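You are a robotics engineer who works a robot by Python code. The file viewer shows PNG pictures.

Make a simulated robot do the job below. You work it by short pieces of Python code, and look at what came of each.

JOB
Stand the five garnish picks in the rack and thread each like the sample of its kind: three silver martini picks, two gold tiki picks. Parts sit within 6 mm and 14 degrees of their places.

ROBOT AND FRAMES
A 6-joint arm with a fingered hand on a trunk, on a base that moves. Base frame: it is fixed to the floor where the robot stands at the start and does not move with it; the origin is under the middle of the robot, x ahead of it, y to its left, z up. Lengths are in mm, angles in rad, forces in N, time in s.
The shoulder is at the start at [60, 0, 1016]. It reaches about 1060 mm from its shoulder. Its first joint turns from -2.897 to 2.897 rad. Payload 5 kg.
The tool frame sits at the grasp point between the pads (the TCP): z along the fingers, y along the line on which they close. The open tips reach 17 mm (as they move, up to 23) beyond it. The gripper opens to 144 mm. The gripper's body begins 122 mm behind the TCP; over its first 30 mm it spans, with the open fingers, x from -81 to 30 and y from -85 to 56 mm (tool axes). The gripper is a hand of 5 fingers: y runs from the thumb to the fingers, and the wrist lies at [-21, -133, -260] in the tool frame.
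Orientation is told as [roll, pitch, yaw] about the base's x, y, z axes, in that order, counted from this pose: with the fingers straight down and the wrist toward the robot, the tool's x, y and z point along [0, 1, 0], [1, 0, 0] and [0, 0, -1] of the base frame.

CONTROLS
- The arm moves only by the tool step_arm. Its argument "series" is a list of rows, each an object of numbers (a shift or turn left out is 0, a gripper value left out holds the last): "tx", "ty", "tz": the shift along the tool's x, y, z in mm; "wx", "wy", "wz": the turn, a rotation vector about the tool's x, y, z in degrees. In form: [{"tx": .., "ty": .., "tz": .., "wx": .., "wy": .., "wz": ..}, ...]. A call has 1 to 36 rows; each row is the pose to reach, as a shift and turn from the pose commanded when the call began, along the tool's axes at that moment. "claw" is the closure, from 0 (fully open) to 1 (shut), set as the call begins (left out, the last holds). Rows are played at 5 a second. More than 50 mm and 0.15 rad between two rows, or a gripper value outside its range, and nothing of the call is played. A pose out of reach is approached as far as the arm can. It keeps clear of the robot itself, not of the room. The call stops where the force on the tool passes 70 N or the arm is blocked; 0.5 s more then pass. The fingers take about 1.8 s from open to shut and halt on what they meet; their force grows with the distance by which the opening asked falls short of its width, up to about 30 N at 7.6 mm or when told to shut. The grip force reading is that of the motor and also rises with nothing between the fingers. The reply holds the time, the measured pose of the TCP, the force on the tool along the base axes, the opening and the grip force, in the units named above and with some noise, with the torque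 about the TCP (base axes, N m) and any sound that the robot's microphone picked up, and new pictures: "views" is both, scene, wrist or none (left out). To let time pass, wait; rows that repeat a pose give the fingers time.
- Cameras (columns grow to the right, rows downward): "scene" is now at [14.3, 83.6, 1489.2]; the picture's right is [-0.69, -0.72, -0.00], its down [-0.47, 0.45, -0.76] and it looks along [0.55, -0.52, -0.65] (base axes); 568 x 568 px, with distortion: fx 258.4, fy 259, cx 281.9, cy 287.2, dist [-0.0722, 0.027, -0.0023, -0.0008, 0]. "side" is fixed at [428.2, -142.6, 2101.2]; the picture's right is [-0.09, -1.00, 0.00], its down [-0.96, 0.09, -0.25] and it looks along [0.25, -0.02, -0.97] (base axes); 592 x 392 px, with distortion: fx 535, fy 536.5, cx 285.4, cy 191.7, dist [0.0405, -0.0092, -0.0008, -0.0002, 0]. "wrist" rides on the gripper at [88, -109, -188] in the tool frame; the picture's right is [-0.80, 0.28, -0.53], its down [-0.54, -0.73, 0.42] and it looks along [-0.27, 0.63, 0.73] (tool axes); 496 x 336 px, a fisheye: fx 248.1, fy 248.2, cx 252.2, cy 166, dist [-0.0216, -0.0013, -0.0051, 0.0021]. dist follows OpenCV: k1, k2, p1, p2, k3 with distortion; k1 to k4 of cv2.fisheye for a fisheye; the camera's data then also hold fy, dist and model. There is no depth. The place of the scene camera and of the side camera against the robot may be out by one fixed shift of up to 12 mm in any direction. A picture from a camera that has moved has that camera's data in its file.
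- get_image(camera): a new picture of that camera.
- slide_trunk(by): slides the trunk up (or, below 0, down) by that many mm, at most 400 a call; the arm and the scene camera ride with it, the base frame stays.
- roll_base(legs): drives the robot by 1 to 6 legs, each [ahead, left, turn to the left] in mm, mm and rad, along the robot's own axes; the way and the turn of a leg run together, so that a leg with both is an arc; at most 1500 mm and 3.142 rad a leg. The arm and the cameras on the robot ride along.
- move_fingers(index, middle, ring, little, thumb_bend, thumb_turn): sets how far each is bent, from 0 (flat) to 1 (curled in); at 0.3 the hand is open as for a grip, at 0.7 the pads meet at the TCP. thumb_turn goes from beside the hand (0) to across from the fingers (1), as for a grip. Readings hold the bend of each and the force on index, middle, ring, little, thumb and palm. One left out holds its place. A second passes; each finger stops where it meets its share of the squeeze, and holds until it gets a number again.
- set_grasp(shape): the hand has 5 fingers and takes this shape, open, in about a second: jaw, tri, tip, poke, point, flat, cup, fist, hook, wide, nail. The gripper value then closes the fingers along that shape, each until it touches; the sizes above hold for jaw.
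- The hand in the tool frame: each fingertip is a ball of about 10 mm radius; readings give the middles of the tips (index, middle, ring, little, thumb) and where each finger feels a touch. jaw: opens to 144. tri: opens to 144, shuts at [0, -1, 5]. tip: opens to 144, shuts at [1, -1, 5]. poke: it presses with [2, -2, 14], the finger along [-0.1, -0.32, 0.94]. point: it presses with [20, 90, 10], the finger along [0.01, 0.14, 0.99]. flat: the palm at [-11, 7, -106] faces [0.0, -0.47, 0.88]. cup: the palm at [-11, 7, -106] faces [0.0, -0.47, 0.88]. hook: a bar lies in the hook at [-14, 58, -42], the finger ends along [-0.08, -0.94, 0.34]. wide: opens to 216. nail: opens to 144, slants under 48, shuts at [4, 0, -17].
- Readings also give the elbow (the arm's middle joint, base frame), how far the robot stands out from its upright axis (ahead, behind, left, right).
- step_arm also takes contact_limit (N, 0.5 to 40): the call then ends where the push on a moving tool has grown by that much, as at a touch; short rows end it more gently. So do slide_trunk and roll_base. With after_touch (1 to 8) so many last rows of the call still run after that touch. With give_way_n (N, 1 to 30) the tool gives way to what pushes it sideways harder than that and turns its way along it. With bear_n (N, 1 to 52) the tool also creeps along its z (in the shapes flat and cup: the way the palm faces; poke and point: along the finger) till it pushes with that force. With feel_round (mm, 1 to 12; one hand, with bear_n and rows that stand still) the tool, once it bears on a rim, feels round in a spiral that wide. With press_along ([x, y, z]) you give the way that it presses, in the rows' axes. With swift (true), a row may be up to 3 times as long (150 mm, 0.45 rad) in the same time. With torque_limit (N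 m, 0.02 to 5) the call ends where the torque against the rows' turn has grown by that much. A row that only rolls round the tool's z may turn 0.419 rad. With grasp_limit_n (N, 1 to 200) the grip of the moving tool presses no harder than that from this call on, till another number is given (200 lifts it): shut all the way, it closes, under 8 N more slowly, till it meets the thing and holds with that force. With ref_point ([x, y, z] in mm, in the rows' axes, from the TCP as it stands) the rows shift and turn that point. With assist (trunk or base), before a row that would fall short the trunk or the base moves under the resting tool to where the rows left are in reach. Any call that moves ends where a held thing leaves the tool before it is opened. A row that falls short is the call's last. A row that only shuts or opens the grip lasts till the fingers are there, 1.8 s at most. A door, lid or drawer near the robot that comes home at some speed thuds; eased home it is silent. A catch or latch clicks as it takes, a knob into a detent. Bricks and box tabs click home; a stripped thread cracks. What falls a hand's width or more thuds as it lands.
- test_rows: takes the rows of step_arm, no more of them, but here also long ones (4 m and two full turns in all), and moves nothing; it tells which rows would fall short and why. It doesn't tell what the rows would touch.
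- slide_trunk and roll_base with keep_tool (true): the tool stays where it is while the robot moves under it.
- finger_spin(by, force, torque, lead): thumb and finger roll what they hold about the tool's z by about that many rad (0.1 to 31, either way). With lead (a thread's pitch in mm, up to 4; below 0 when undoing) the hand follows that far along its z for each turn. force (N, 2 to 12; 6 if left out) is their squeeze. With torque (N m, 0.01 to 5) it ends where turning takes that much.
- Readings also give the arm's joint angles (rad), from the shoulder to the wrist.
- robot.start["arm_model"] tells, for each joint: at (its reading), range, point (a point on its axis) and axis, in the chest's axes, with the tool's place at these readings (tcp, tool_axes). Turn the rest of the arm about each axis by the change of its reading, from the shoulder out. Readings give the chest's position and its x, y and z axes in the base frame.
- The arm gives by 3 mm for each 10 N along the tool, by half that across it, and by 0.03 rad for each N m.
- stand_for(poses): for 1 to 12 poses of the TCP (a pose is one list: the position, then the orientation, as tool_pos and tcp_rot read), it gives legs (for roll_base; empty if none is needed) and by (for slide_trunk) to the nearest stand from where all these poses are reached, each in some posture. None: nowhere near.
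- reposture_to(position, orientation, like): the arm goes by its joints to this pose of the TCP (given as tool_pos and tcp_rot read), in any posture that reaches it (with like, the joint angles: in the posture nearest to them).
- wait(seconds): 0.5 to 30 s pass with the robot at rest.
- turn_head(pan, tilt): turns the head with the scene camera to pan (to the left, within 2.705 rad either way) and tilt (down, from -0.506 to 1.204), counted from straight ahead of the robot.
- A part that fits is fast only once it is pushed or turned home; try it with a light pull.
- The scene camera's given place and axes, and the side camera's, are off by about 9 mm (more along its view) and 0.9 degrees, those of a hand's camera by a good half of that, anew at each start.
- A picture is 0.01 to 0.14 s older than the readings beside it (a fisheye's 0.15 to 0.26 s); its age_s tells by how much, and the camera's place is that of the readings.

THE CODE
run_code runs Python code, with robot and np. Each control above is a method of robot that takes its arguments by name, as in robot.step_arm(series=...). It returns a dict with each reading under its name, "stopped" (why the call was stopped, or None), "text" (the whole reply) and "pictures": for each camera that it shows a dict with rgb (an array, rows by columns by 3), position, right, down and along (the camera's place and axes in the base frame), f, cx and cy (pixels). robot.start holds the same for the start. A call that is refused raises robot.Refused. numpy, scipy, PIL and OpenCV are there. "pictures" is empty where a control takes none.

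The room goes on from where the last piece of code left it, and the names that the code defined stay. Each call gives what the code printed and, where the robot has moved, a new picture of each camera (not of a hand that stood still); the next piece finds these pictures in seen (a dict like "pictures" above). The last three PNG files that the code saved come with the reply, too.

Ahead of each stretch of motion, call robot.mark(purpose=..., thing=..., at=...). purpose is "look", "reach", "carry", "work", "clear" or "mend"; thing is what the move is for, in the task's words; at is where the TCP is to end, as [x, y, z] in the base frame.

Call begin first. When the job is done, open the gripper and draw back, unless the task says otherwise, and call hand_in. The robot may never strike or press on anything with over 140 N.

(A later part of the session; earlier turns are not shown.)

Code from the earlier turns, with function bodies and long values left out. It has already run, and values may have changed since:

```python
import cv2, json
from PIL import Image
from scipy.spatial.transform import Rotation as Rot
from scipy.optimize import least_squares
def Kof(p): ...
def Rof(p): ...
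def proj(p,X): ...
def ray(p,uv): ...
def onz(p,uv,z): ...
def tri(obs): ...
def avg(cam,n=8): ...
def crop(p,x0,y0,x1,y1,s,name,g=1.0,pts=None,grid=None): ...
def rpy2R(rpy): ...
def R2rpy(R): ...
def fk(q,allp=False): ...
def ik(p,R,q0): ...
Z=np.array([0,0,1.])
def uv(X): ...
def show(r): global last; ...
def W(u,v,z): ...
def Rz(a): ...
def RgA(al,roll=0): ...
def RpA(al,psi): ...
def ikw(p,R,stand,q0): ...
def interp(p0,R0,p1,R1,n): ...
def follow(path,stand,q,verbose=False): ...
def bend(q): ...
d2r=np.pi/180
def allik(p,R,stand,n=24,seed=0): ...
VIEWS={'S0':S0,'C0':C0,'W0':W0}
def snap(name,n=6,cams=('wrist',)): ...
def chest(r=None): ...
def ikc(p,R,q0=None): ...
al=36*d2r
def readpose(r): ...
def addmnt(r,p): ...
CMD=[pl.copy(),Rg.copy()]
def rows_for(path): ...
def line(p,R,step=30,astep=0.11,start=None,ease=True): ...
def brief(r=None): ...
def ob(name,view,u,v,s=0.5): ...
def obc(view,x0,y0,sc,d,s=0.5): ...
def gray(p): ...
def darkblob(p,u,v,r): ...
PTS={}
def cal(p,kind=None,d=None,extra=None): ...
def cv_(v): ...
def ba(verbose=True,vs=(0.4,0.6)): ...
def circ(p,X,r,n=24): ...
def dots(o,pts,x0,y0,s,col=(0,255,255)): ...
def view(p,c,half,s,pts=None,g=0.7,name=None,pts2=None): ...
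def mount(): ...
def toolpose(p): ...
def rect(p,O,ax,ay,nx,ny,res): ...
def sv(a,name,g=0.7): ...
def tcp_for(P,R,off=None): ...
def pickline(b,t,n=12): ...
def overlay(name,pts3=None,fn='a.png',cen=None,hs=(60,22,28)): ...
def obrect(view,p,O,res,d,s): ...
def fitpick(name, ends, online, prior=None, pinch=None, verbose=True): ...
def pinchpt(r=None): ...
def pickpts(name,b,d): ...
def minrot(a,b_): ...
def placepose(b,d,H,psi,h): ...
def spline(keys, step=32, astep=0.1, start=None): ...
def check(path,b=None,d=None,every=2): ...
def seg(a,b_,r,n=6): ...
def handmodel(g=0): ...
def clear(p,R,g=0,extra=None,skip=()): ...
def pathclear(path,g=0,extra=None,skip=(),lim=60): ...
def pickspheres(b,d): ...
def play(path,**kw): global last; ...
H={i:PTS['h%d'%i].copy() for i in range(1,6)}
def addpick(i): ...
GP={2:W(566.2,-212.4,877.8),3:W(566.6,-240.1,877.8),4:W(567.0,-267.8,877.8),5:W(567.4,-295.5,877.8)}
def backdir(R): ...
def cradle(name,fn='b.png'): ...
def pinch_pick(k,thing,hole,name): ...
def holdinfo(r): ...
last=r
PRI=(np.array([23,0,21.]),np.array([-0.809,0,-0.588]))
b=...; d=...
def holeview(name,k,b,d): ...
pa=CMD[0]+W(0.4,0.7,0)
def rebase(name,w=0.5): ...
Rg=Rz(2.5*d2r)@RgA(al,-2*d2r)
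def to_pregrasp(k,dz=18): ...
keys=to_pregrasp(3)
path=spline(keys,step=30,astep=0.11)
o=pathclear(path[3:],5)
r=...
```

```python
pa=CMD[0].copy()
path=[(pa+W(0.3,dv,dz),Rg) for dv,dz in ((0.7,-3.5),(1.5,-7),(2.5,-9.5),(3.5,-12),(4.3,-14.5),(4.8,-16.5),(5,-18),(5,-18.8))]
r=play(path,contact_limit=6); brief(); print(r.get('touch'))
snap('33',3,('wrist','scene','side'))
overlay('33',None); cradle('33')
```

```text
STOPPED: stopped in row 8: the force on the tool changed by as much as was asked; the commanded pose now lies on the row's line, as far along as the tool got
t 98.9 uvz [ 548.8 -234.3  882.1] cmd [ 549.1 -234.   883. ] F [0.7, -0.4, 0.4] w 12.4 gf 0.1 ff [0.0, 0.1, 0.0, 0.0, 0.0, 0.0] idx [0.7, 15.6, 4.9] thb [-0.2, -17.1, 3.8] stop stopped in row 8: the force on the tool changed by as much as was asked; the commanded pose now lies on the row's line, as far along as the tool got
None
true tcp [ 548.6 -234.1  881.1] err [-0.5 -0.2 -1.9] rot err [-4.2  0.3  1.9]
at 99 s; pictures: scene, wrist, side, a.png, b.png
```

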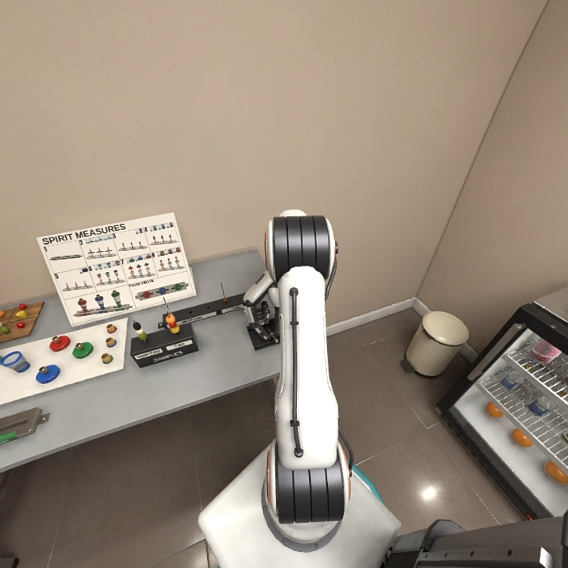

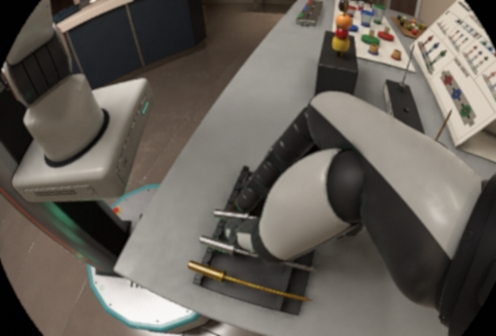

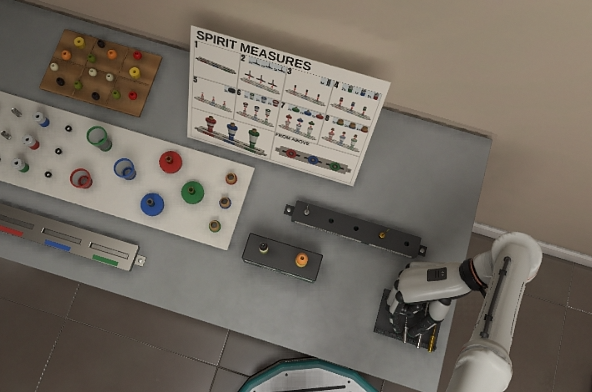

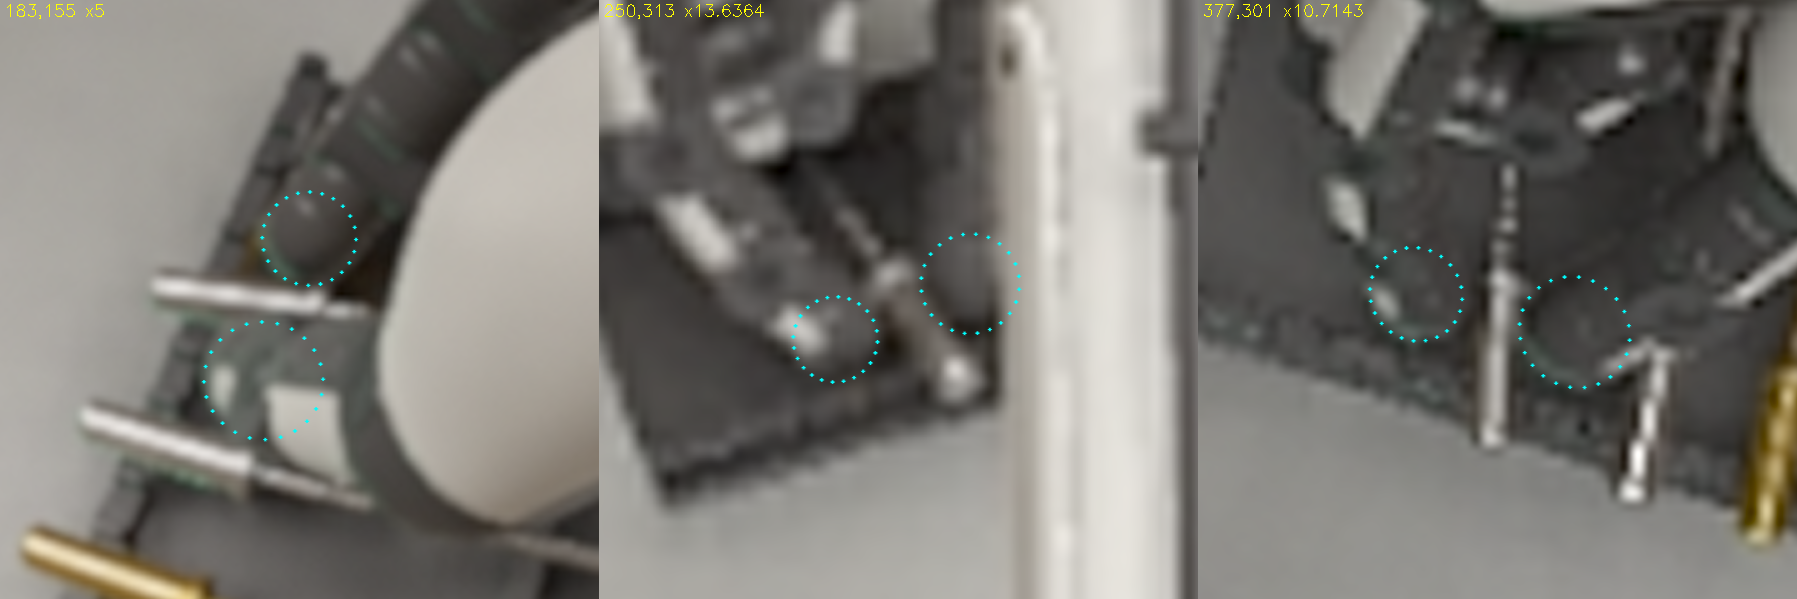

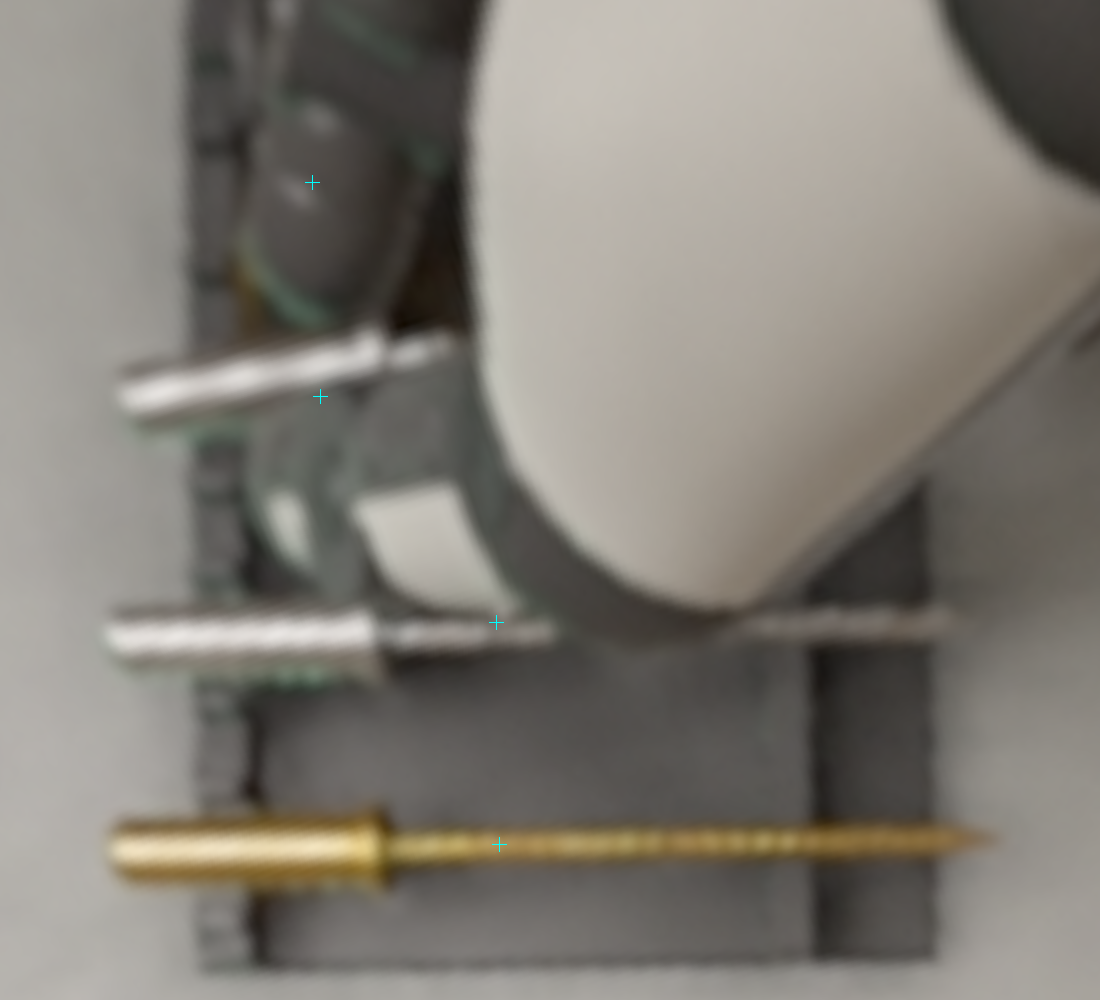

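```python
def pinch_handle(thing,hole,name,dv=0,dz=-1.5):
    pp=(CMD[0]+W(0,dv,dz),CMD[1])
    r=play([pp]*2); brief()
    r=play([pp]*4,claw=1-5.0/144,grasp_limit_n=8); brief(); holdinfo(r)
    robot.mark(purpose='carry',thing=thing,at=(H[hole]+[0,0,16]).round(1).tolist())
    p1=CMD[0].copy()
    r=play([(p1+[0,0,z],CMD[1]) for z in (4,10,16,20)]); brief(); holdinfo(r)
    snap(name,4,('wrist','scene','side'))
    overlay(name,None,hs=(50,25,30))
pinch_handle('second silver martini pick',2,'34',dv=-1.5,dz=-1.8)
```

```text
t 99.7 uvz [ 550.9 -235.8  880.7] cmd [ 549.1 -235.5  881.2] F [0.9, 1.6, 4.9] w 10.3 gf 0.1 ff [4.7, 0.1, 0.0, 0.0, 0.8, 0.1] idx [1.2, 16.1, 5.6] thb [-0.2, -17.1, 3.8] stop None
t 101.2 uvz [ 549.5 -236.9  881.2] cmd [ 549.1 -235.5  881.2] F [-0.4, -0.7, 3.2] w 7.7 gf 7.9 ff [8.1, 0.1, 0.1, 0.0, 8.9, 0.1] idx [1.2, 12.2, 5.0] thb [1.4, -14.5, 4.2] stop None
sep 26.7 touch [[-0.9, 5.0, 6.4], [-2.9, -7.4, 6.4]] below by 3.3
t 102.2 uvz [ 548.2 -235.4  899.5] cmd [ 549.1 -235.5  901.2] F [0.4, -0.5, 0.1] w 9.3 gf 3.5 ff [2.5, 0.0, 0.1, 0.1, 2.5, 0.0] idx [0.8, 12.3, 5.3] thb [-0.2, -13.3, 3.8] stop None
sep 25.7 touch [[-1.5, 4.7, 3.8], [-1.2, -4.1, 2.7]] below by -0.1
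true tcp [ 547.7 -236.2  898.8] err [-1.4 -0.7 -2.4] rot err [-4.  -4.5  1.7]
at 102 s; pictures: scene, wrist, side, a.png
```

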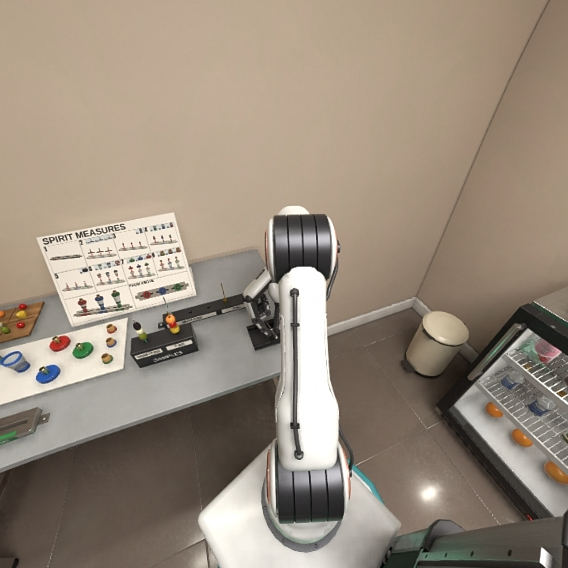

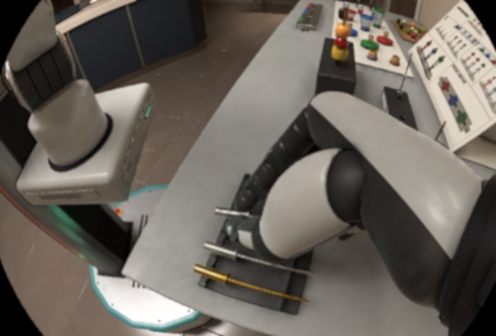

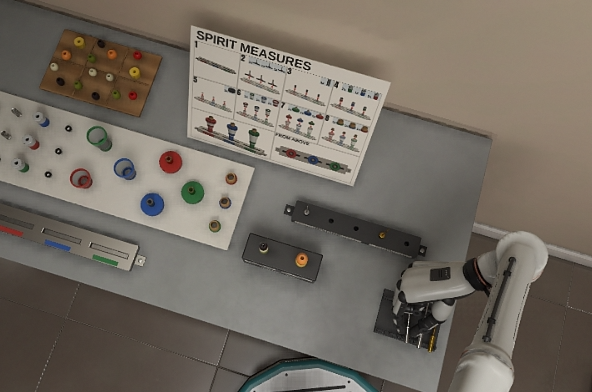

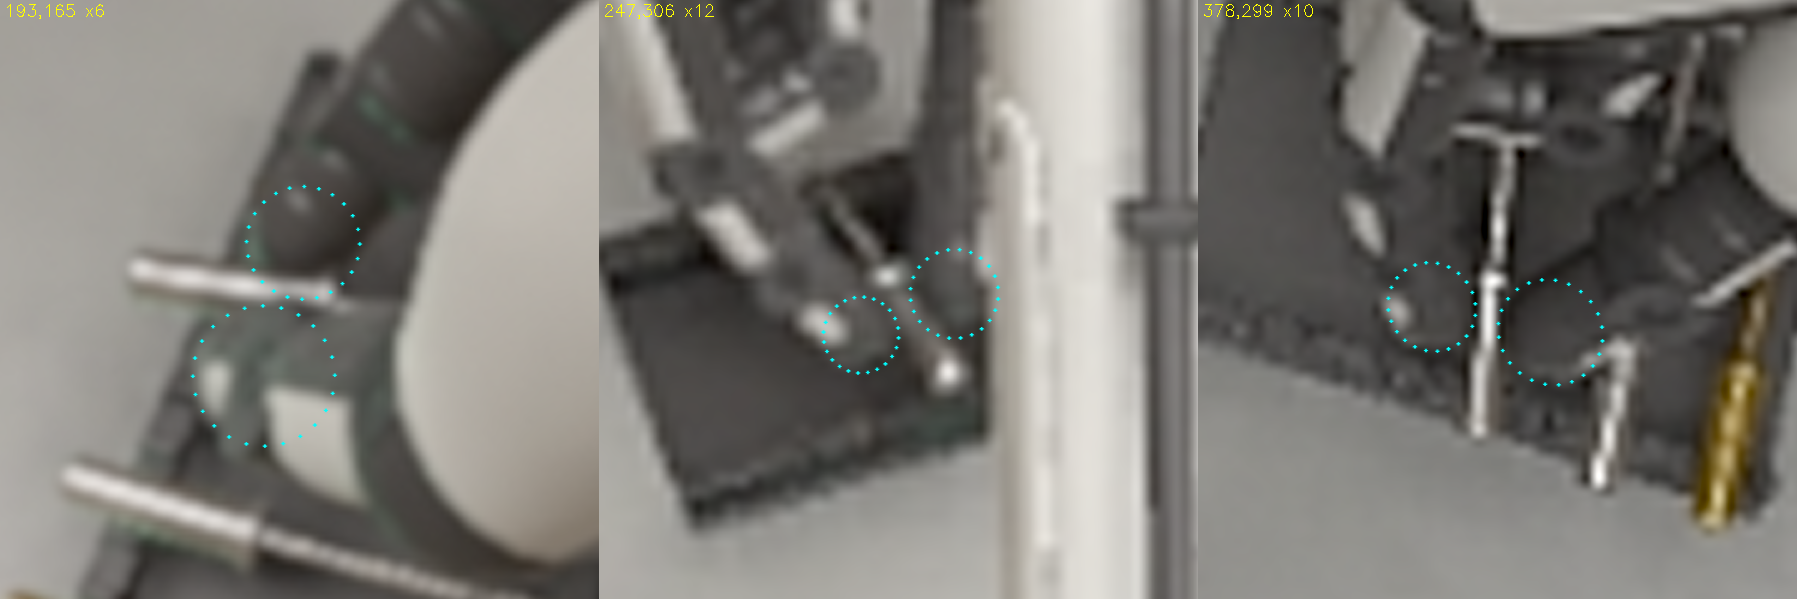

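```python
b,d=fitpick('34',[('W',0,214.5,210.4,0.5),('W',33.5,248.8,214.8,0.8),('C',0,276.1,337.1,0.5),('C',33.5,271.1,328.9,0.5),('S',0,406,342.7,0.7),('S',33.5,407.5,326.8,0.7)],[('S',408.8,315.0,0.3),('C',266.7,323.1,0.3),('W',231.3,212.7,0.4)],prior=PRI,pinch=(pinchpt(),1.5,1))
for psi in (30,36,42,48,54):
    pe,Re=placepose(b,d,H[2],psi,-11); print(psi,end=' '); pathclear([(pe,Re),(pe+backdir(Re)*40+[0,0,24],Re)],6,skip=('table','rack'))
pe,Re=placepose(b,d,H[2],42,12)
it=interp(CMD[0],CMD[1],pe,Re,10)
path=spline([(CMD[0]+[0,0,40],it[0][1]),(W(610,-150,975),it[6][1]),(W(685,-55,965),it[9][1]),(pe+W(-6,-6,14),Re),(pe,Re)],step=30,astep=0.11)
check(path,b,d,3); o=pathclear(path[1:],3,pickspheres(b,d))
```

```text
butt [22.35 -2.63 16.77] dir [-0.8   0.11 -0.59] res [ 0.7 -0.2  0.1  0.4  0.6  0.7  0.1  1.6  0.1  0.1  0.1  0.1  0.2 -0.  -0.1 -2.1 -0.4] sd [0.5 0.5 0.9 3.7 1.4]
30 clearance {'tiki': (25, 1), 'tikitip': (43, 0), 'pick1': (29, 0), 'pick4': (25, 0), 'block': (6, 0)}
36 clearance {'tiki': (33, 1), 'tikitip': (52, 0), 'pick1': (32, 0), 'pick4': (17, 0), 'block': (6, 0)}
42 clearance {'tiki': (40, 0), 'pick1': (34, 0), 'pick4': (8, 0), 'block': (7, 0)}
48 clearance {'tiki': (44, 0), 'pick1': (35, 0), 'pick4': (-1, 0), 'block': (10, 0)}
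54 clearance {'tiki': (48, 0), 'pick1': (37, 0), 'pick4': (-12, 0), 'block': (12, 0)}
0 tcp [ 549. -235.  909.] butt [ 521. -240.  908.] cam [ 589. -337. 1116.] wrist [ 721. -355. 1114.] [ 0.73  0.57  1.54 -1.96 -2.21  2.12]
3 tcp [ 551. -232.  952.] butt [ 525. -238.  943.] cam [ 549. -358. 1149.] wrist [ 678. -367. 1179.] [ 0.77  0.4   1.63 -1.9  -2.18  1.86]
6 tcp [ 567. -210.  967.] butt [ 545. -216.  950.] cam [ 526. -363. 1139.] wrist [ 643. -367. 1202.] [ 0.79  0.29  1.72 -1.85 -2.08  1.53]
9 tcp [ 593. -174.  974.] butt [ 576. -179.  952.] cam [ 525. -354. 1108.] wrist [ 620. -358. 1200.] [ 0.8   0.23  1.81 -1.76 -1.98  1.18]
12 tcp [ 625. -130.  974.] butt [ 617. -133.  948.] cam [ 544. -334. 1057.] wrist [ 609. -345. 1172.] [ 0.78  0.22  1.9  -1.63 -1.9   0.78]
15 tcp [677. -64. 967.] butt [677. -63. 939.] cam [ 601. -283.  995.] wrist [ 632. -308. 1122.] [ 0.69  0.31  1.91 -1.47 -1.81  0.39]
18 tcp [726. -12. 935.] butt [726. -11. 907.] cam [ 650. -231.  962.] wrist [ 680. -256. 1089.] [ 0.57  0.45  1.8  -1.46 -1.68  0.34]
19 tcp [728.  -9. 928.] butt [728.  -9. 900.] cam [ 652. -229.  955.] wrist [ 682. -254. 1082.] [ 0.57  0.46  1.8  -1.46 -1.67  0.32]
rows 20 ik worst 0.0 margin [2.06 1.49 0.64 0.9  0.63 0.88]
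clearance {'tiki': (40, 16), 'tikitip': (54, 16), 'pick1': (36, 18), 'pick4': (9, 18), 'block': (24, 18), 'rack': (12, 18), 'table': (34, 18)}
at 102 s; pictures: none, as the robot has not moved
```

```python
pe,Re=placepose(b,d,H[2],35,11)
it=interp(CMD[0],CMD[1],pe,Re,10)
path=spline([(CMD[0]+[0,0,40],it[0][1]),(W(610,-150,975),it[6][1]),(W(685,-55,965),it[9][1]),(pe+W(-6,-6,14),Re),(pe,Re)],step=30,astep=0.11)
o=pathclear(path[1:],3,pickspheres(b,d))
r=play(path+[path[-1]]); brief(); holdinfo(r)
snap('35',5,('wrist','scene')); addmnt(last,VIEWS['W35'])
def holeview(name,k,b,d):
    pw=cal(VIEWS['W'+name]); pc=cal(VIEWS['C'+name]); PP=pickpts(name,b,d); tp,tR=toolpose(VIEWS['W'+name]); rp,rR=readpose(last)
    vd=H[k]-pw['position']; vd[2]=0; vd/=np.linalg.norm(vd)
    print('true tcp err',uv(tp-CMD[0])[0].round(1),'butt-hole cam',uv(PP[0]-H[k])[0].round(1),'enc',uv(rp+rR@b-H[k])[0].round(1),'tilt',np.degrees(uv(tR@d)[0][:2]).round(1),'view dir',uv(vd)[0].round(2))
    ax=H[k]+np.outer(np.arange(0,110,10),Z)
    a=view(pw,proj(pw,H[k]+[0,0,15])[0],36,12,pts=proj(pw,ax),pts2=proj(pw,PP),g=0.55)
    c=view(pc,proj(pc,H[k]+[0,0,35])[0],18,24,pts=proj(pc,ax),pts2=proj(pc,PP),g=0.6)
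    Image.fromarray(np.hstack([a,c])).save('a.png')
holeview('35',2,b,d)
```

```text
clearance {'tiki': (34, 18), 'tikitip': (47, 17), 'pick1': (33, 18), 'pick4': (20, 16), 'block': (23, 18), 'rack': (10, 18), 'table': (33, 18)}
t 107.0 uvz [727.1  -9.7 926.5] cmd [728.2  -9.2 927.1] F [-0.2, 0.7, -0.2] w 6.0 gf 3.4 ff [2.8, 0.0, 0.1, 0.0, 2.8, 0.0] idx [1.2, 13.3, 5.2] thb [-0.2, -13.3, 3.8] stop None
sep 26.7 touch [[-0.3, 4.8, 5.7], [-1.1, -3.9, 4.7]] below by 1.3
true tcp err [-0.8 -0.9 -2.4] butt-hole cam [-0.9 -1.   8.6] enc [-1.1 -0.7 10.4] tilt [0.1 0.3] view dir [0.43 0.9  0.  ]
at 107 s; pictures: scene, wrist, side, a.png
```

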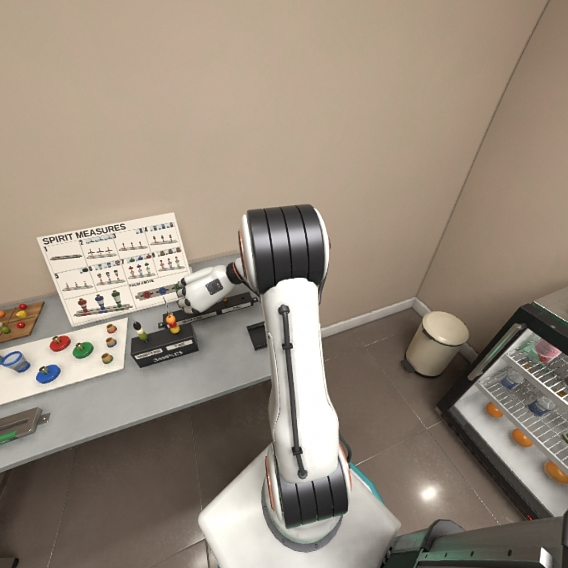

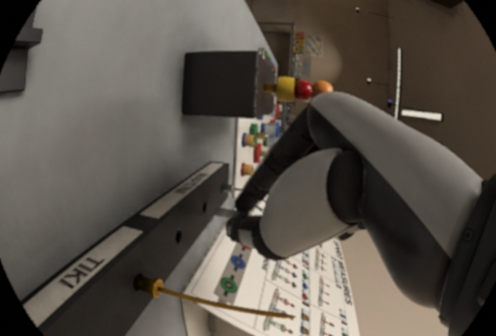

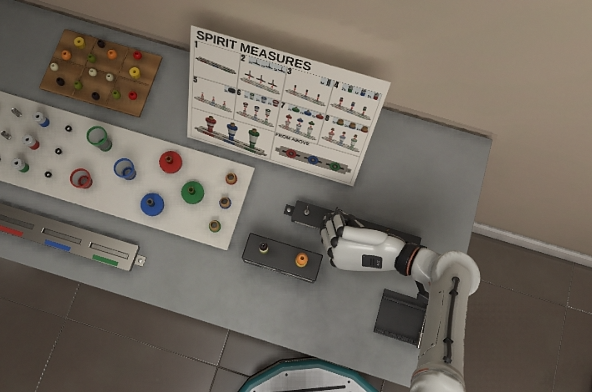

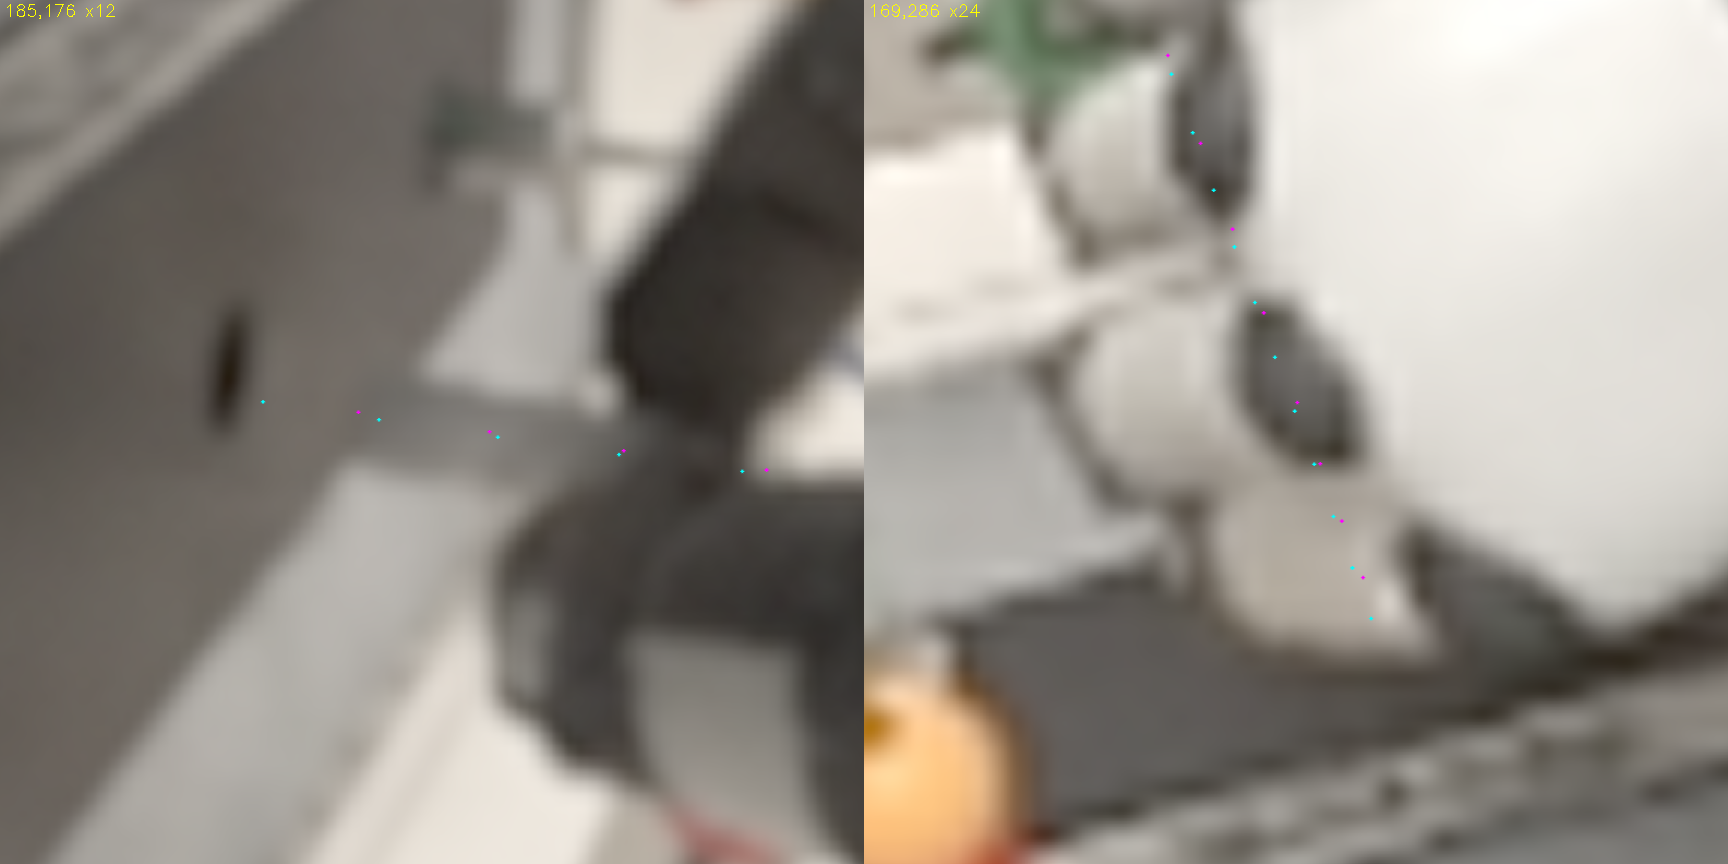

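```python
pw=cal(VIEWS['W35'])
crop(VIEWS['W35'],120,170,260,310,8,'a.png',0.5,pts=proj(pw,[H[1],H[2],H[3],H[4],H[4]+[0,0,11],PTS['dB'],PTS['dG'],PTS['dR']]))
crop(VIEWS['W35'],170,40,340,180,6,'b.png',0.6,pts=proj(pw,[PTS['O_s'],PTS['matBR']]))
```

```text
at 107 s; pictures: a.png, b.png
```

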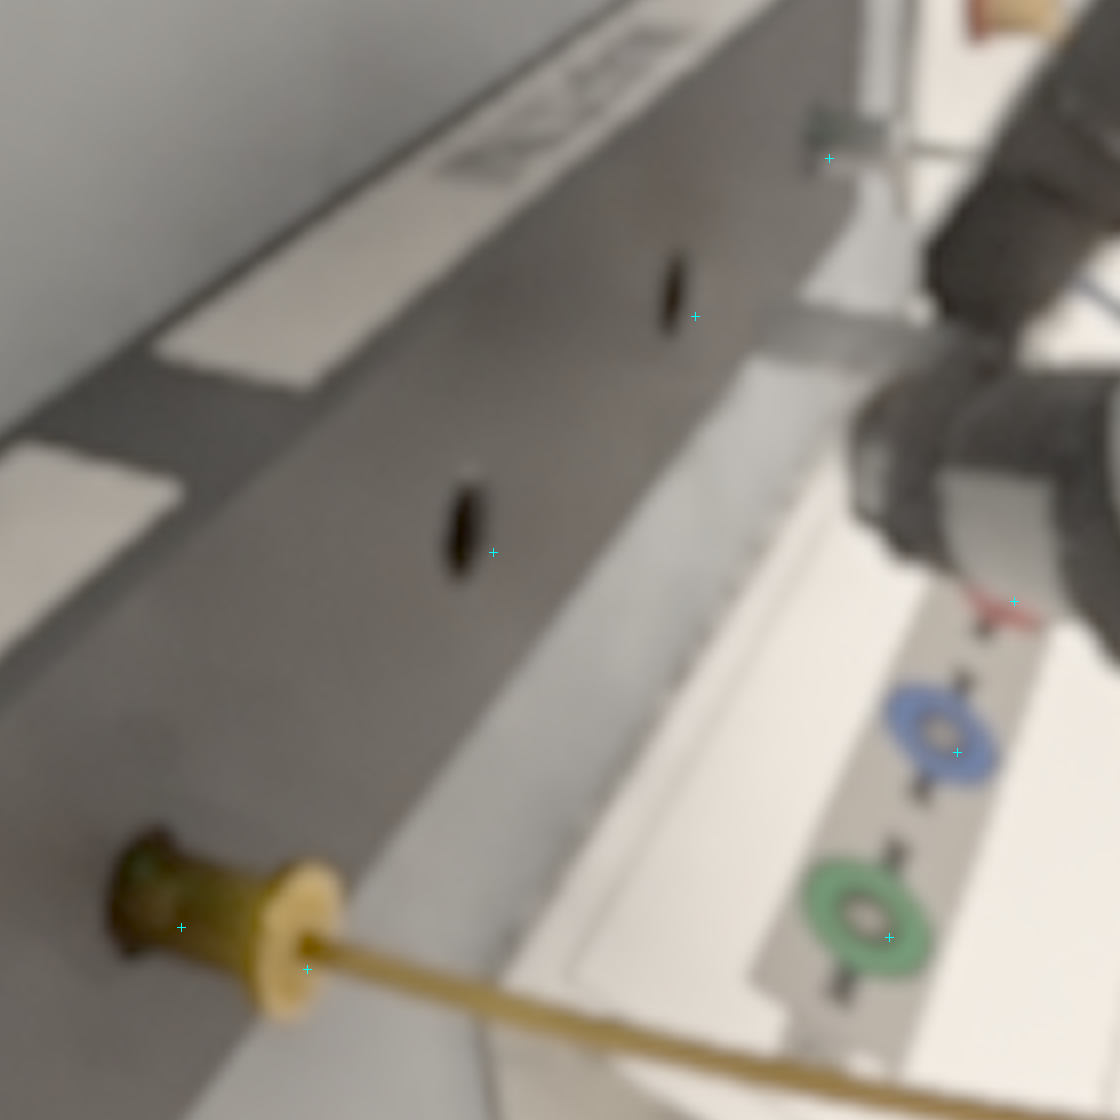

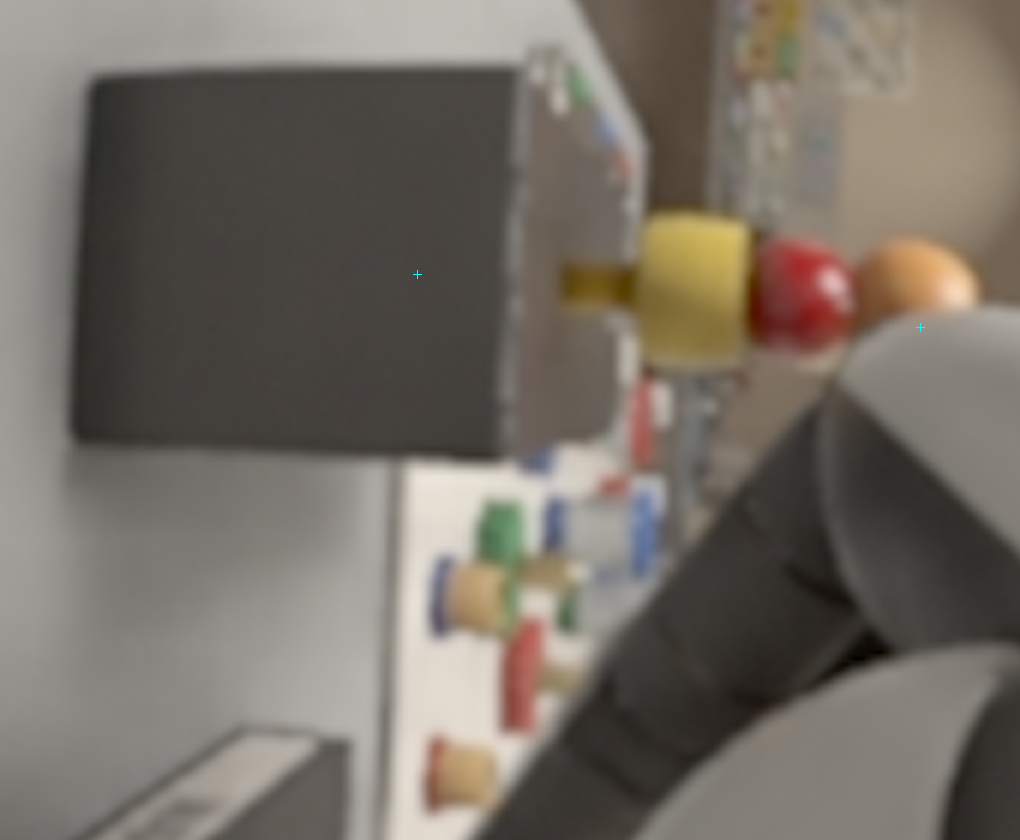

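```python
r=robot.wait(seconds=0.5); last=r; brief()
snap('36',5,('wrist',))
print(VIEWS['W36']['position']-VIEWS['W35']['position'],1000*Rot.from_matrix(Rof(VIEWS['W36'])@Rof(VIEWS['W35']).T).as_rotvec())
print(cv2.phaseCorrelate(gray(VIEWS['W35'])[100:330,20:220].astype(float),gray(VIEWS['W36'])[100:330,20:220].astype(float)))
pw=cal(VIEWS['W36'])
crop(VIEWS['W36'],120,170,260,310,8,'a.png',0.5,pts=proj(pw,[H[1],H[2],H[3],H[4],H[4]+[0,0,11],PTS['dB'],PTS['dG'],PTS['dR']]))
```

```text
t 107.5 uvz [727.   -9.8 926.5] cmd [728.2  -9.2 927.1] F [0.1, 0.3, 0.4] w 6.0 gf 3.0 ff [2.8, 0.1, 0.0, 0.0, 2.9, 0.0] idx [1.2, 13.3, 5.2] thb [-0.2, -13.3, 3.8] stop None
[-0.1 -0.1  0.1] [-0.17  0.16 -0.17]
((0.07602252718191949, 0.01697192709289652), 0.9927300664603427)
at 108 s; pictures: scene, wrist, side, a.png
```

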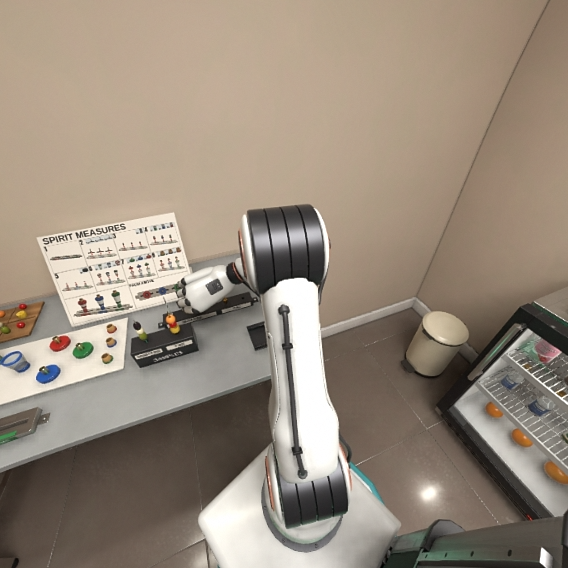

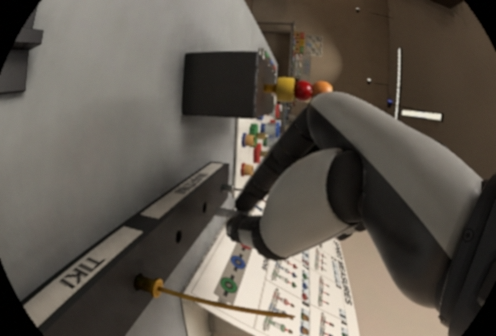

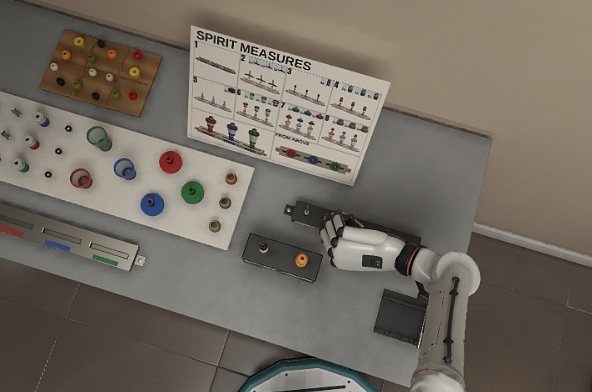

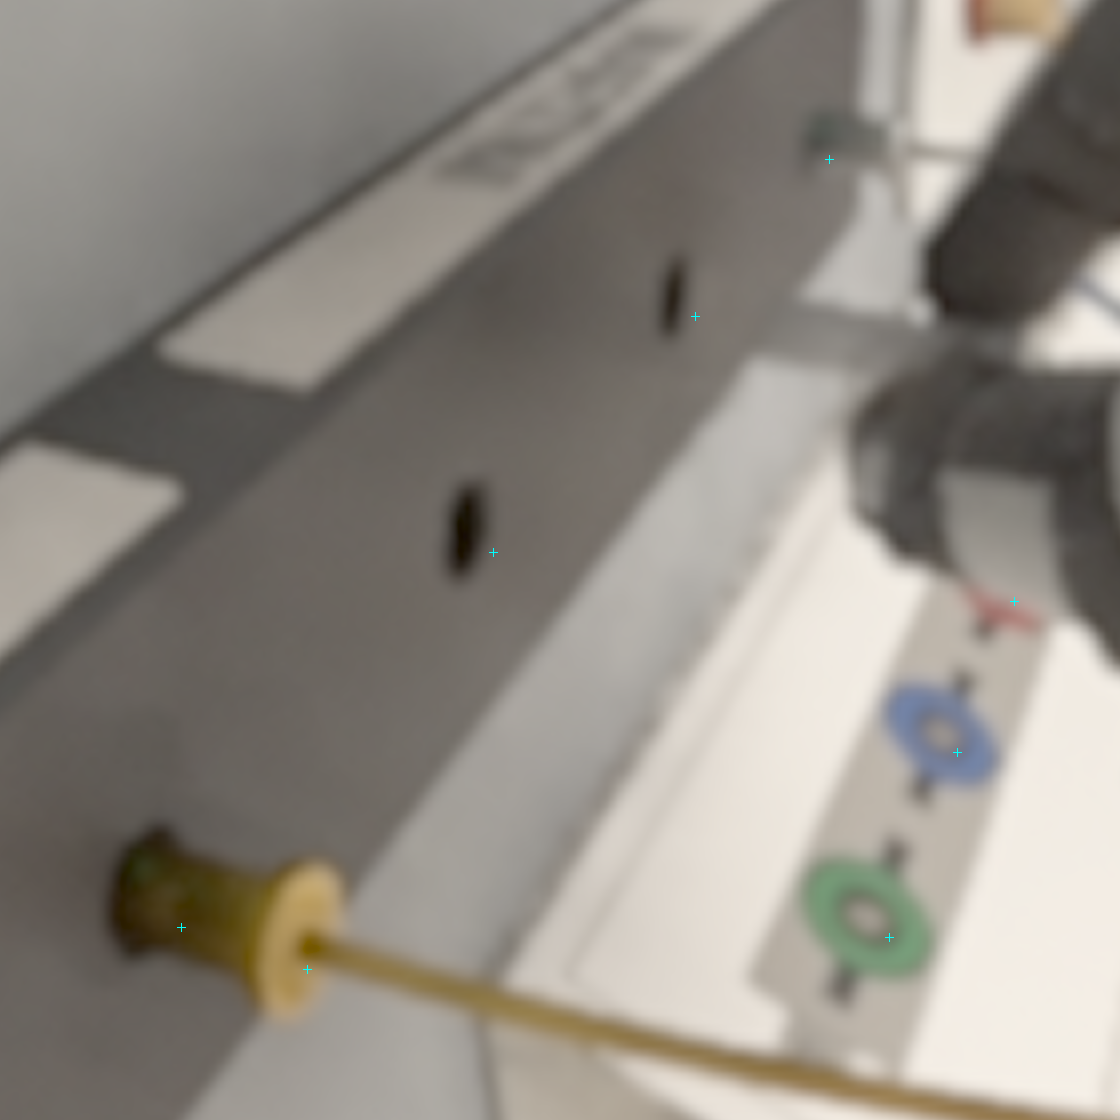

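```python
def pnp(view_,pts,st=1.5,sr=5,verbose=True):
    # pts: list of (X,u,v,sigma); returns corrected camera and the true tool pose
    p=VIEWS[view_]; X=np.array([a[0] for a in pts]); o=np.array([a[1:] for a in pts],float)
    def f(x): return np.r_[((proj(cal(p,extra=x),X)-o[:,:2])/o[:,2:]).ravel(),x[:3]/st,x[3:]/sr]
    s=least_squares(f,np.zeros(6)); q=cal(p,extra=s.x); q0=cal(p); tp,tR=toolpose(p)
    dR=Rof(q).T@Rof(q0); tp2=q['position']+dR@(tp-q0['position'])
    if verbose: print('pnp',s.x.round(1),'res',(s.fun[:-6].reshape(-1,2)*o[:,2:]).round(1).tolist(),'tcp shift',uv(tp2-tp)[0].round(1))
    return q,tp2,dR@tR
def px(x0,y0,s,lst): return [(X,x0+x/s,y0+y/s,sg) for X,x,y,sg in lst]
q,tp,tR=pnp('W36',px(120,170,8,[(H[2],677,295,.4),(H[3],469,529,.4),(H[4],150,893,.5),(PTS['dB'],941,734,.5),(PTS['dG'],867,917,.5),(H[1],820,140,.8)])+px(170,40,6,[(PTS['O_s'],915,305,.8)]))
print('butt-hole',uv(tp+tR@b-H[2])[0].round(1))
```

```text
pnp [ 1.6  1.4  0.6 -5.4  1.5 -4.8] res [[-0.0, -0.3], [0.1, -0.4], [0.0, 0.5], [0.1, 0.1], [0.5, 0.4], [-0.7, -0.3], [-0.6, 1.2]] tcp shift [2.6 0.1 2.3]
butt-hole [ 1.8 -1.  11. ]
at 108 s; pictures: none, as the robot has not moved
```

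```python
pa=CMD[0]+W(-1.8,1.0,-7)
r=play(line(pa,CMD[1],step=3.5)+[(pa,CMD[1])]); brief()
snap('37',4,('wrist','scene'))
holeview('37',2,b,d)
```

```text
t 108.6 uvz [725.6  -8.1 921.2] cmd [726.4  -8.2 920.1] F [0.7, 0.1, 0.0] w 6.0 gf 2.7 ff [2.8, 0.0, 0.0, 0.1, 2.8, 0.0] idx [1.2, 13.3, 5.2] thb [-0.2, -13.3, 3.8] stop None
true tcp err [-0.3 -0.2 -1.7] butt-hole cam [-2.2  0.7  2.3] enc [-2.6  1.   5.1] tilt [0.1 0.4] view dir [0.44 0.9  0.  ]
at 109 s; pictures: scene, wrist, side, a.png
```

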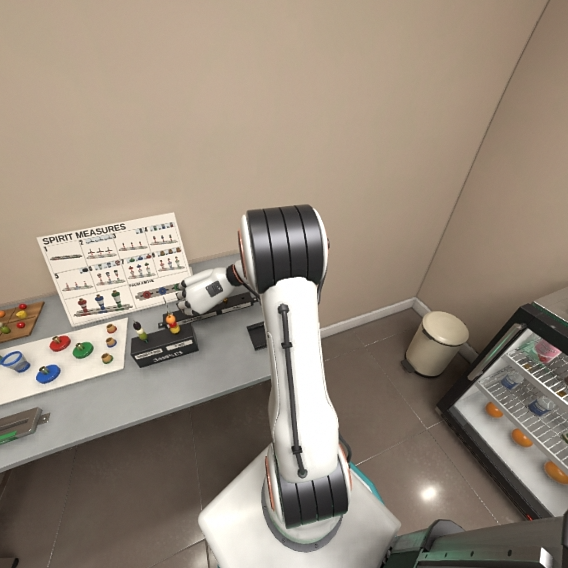

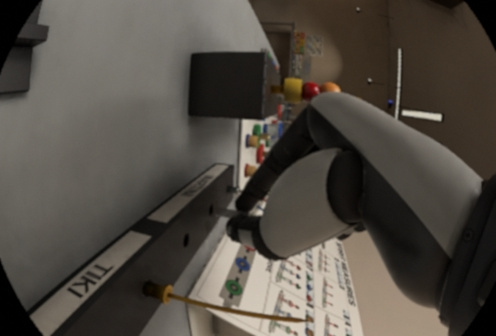

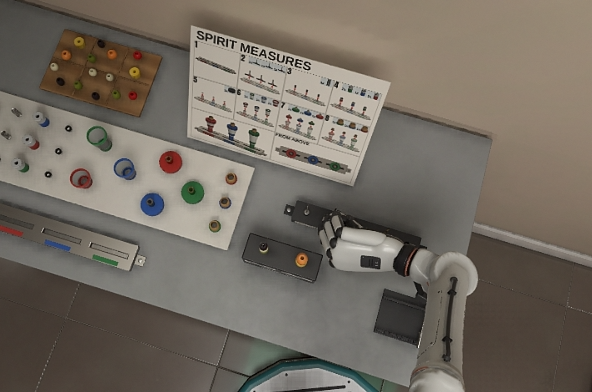

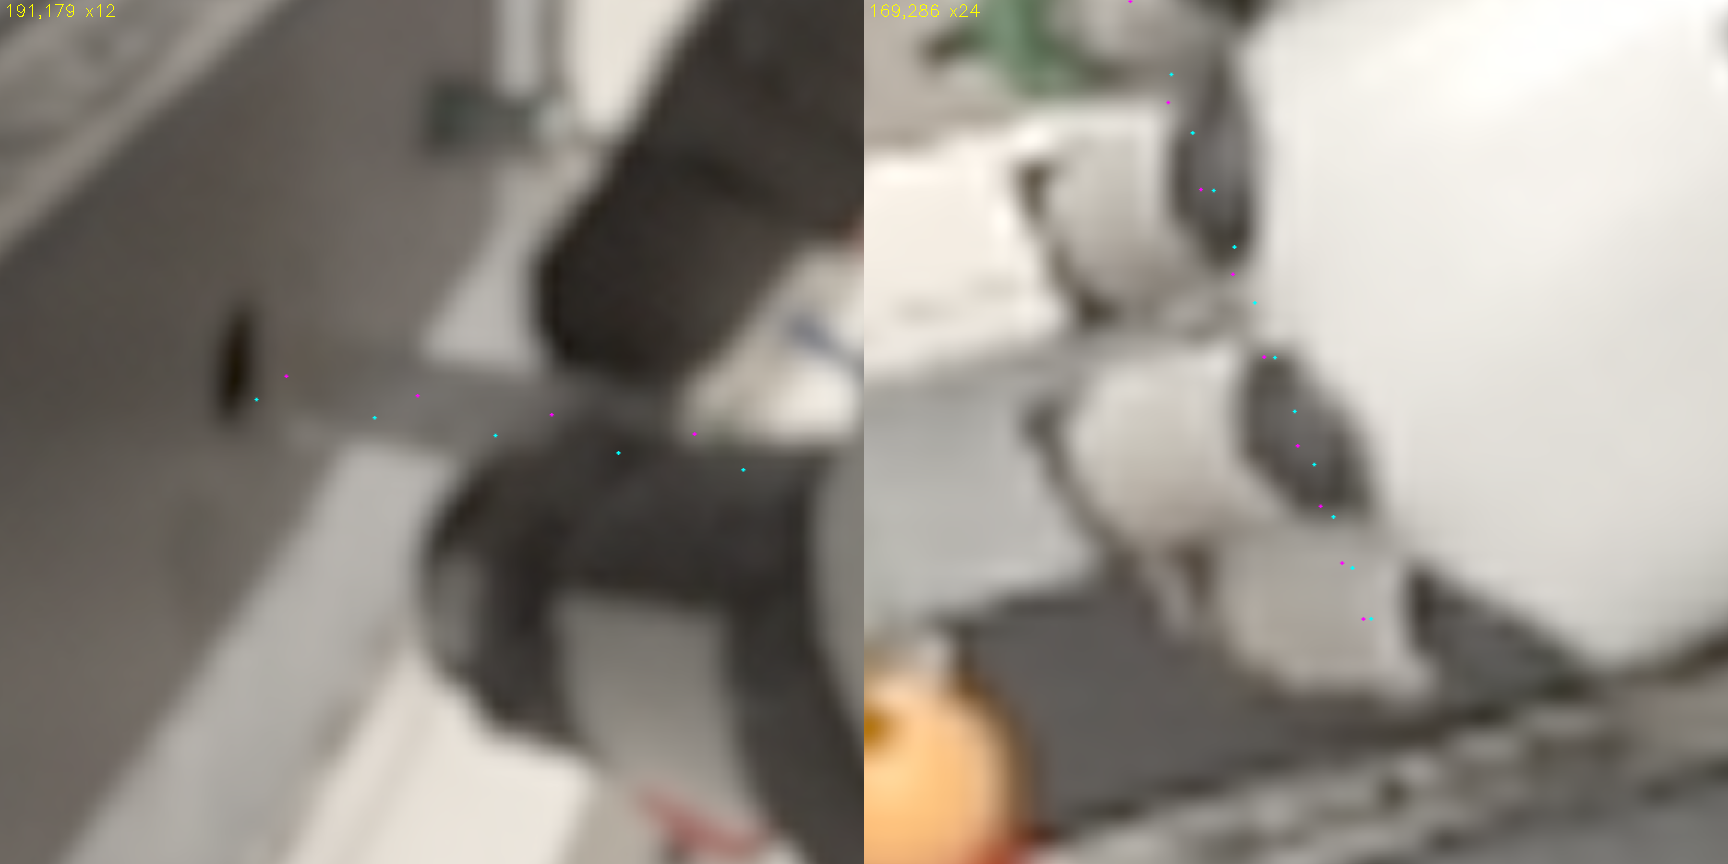

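```python
pa=CMD[0]+W(-0.8,0.3,0)
r=play([(pa-[0,0,z],CMD[1]) for z in (1,3,5,7,9,11,13,14.5,15.5)],contact_limit=2.0); brief(); holdinfo(r)
snap('38',3,('wrist','scene'))
holeview('38',2,b,d)
```

```text
STOPPED: stopped in row 5: the force on the tool changed by as much as was asked; the commanded pose now lies on the row's line, as far along as the tool got
t 110.2 uvz [725.5  -7.3 913.5] cmd [725.6  -7.9 912.4] F [0.6, -0.8, -0.2] w 6.1 gf 2.9 ff [2.8, 0.0, 0.0, 0.1, 2.6, 0.0] idx [1.2, 13.3, 5.2] thb [0.0, -12.9, 3.8] stop stopped in row 5: the force on the tool changed by as much as was asked; the commanded pose now lies on the row's line, as far along as the tool got
sep 26.3 touch [[-0.1, 5.3, 5.9], [-0.8, -4.3, 5.9]] below by 1.7
true tcp err [1.3 2.1 0.5] butt-hole cam [-1.3  3.2 -3.2] enc [-2.7  1.8 -2.6] tilt [0.2 0.3] view dir [0.44 0.9  0.  ]
at 110 s; pictures: scene, wrist, side, a.png
```

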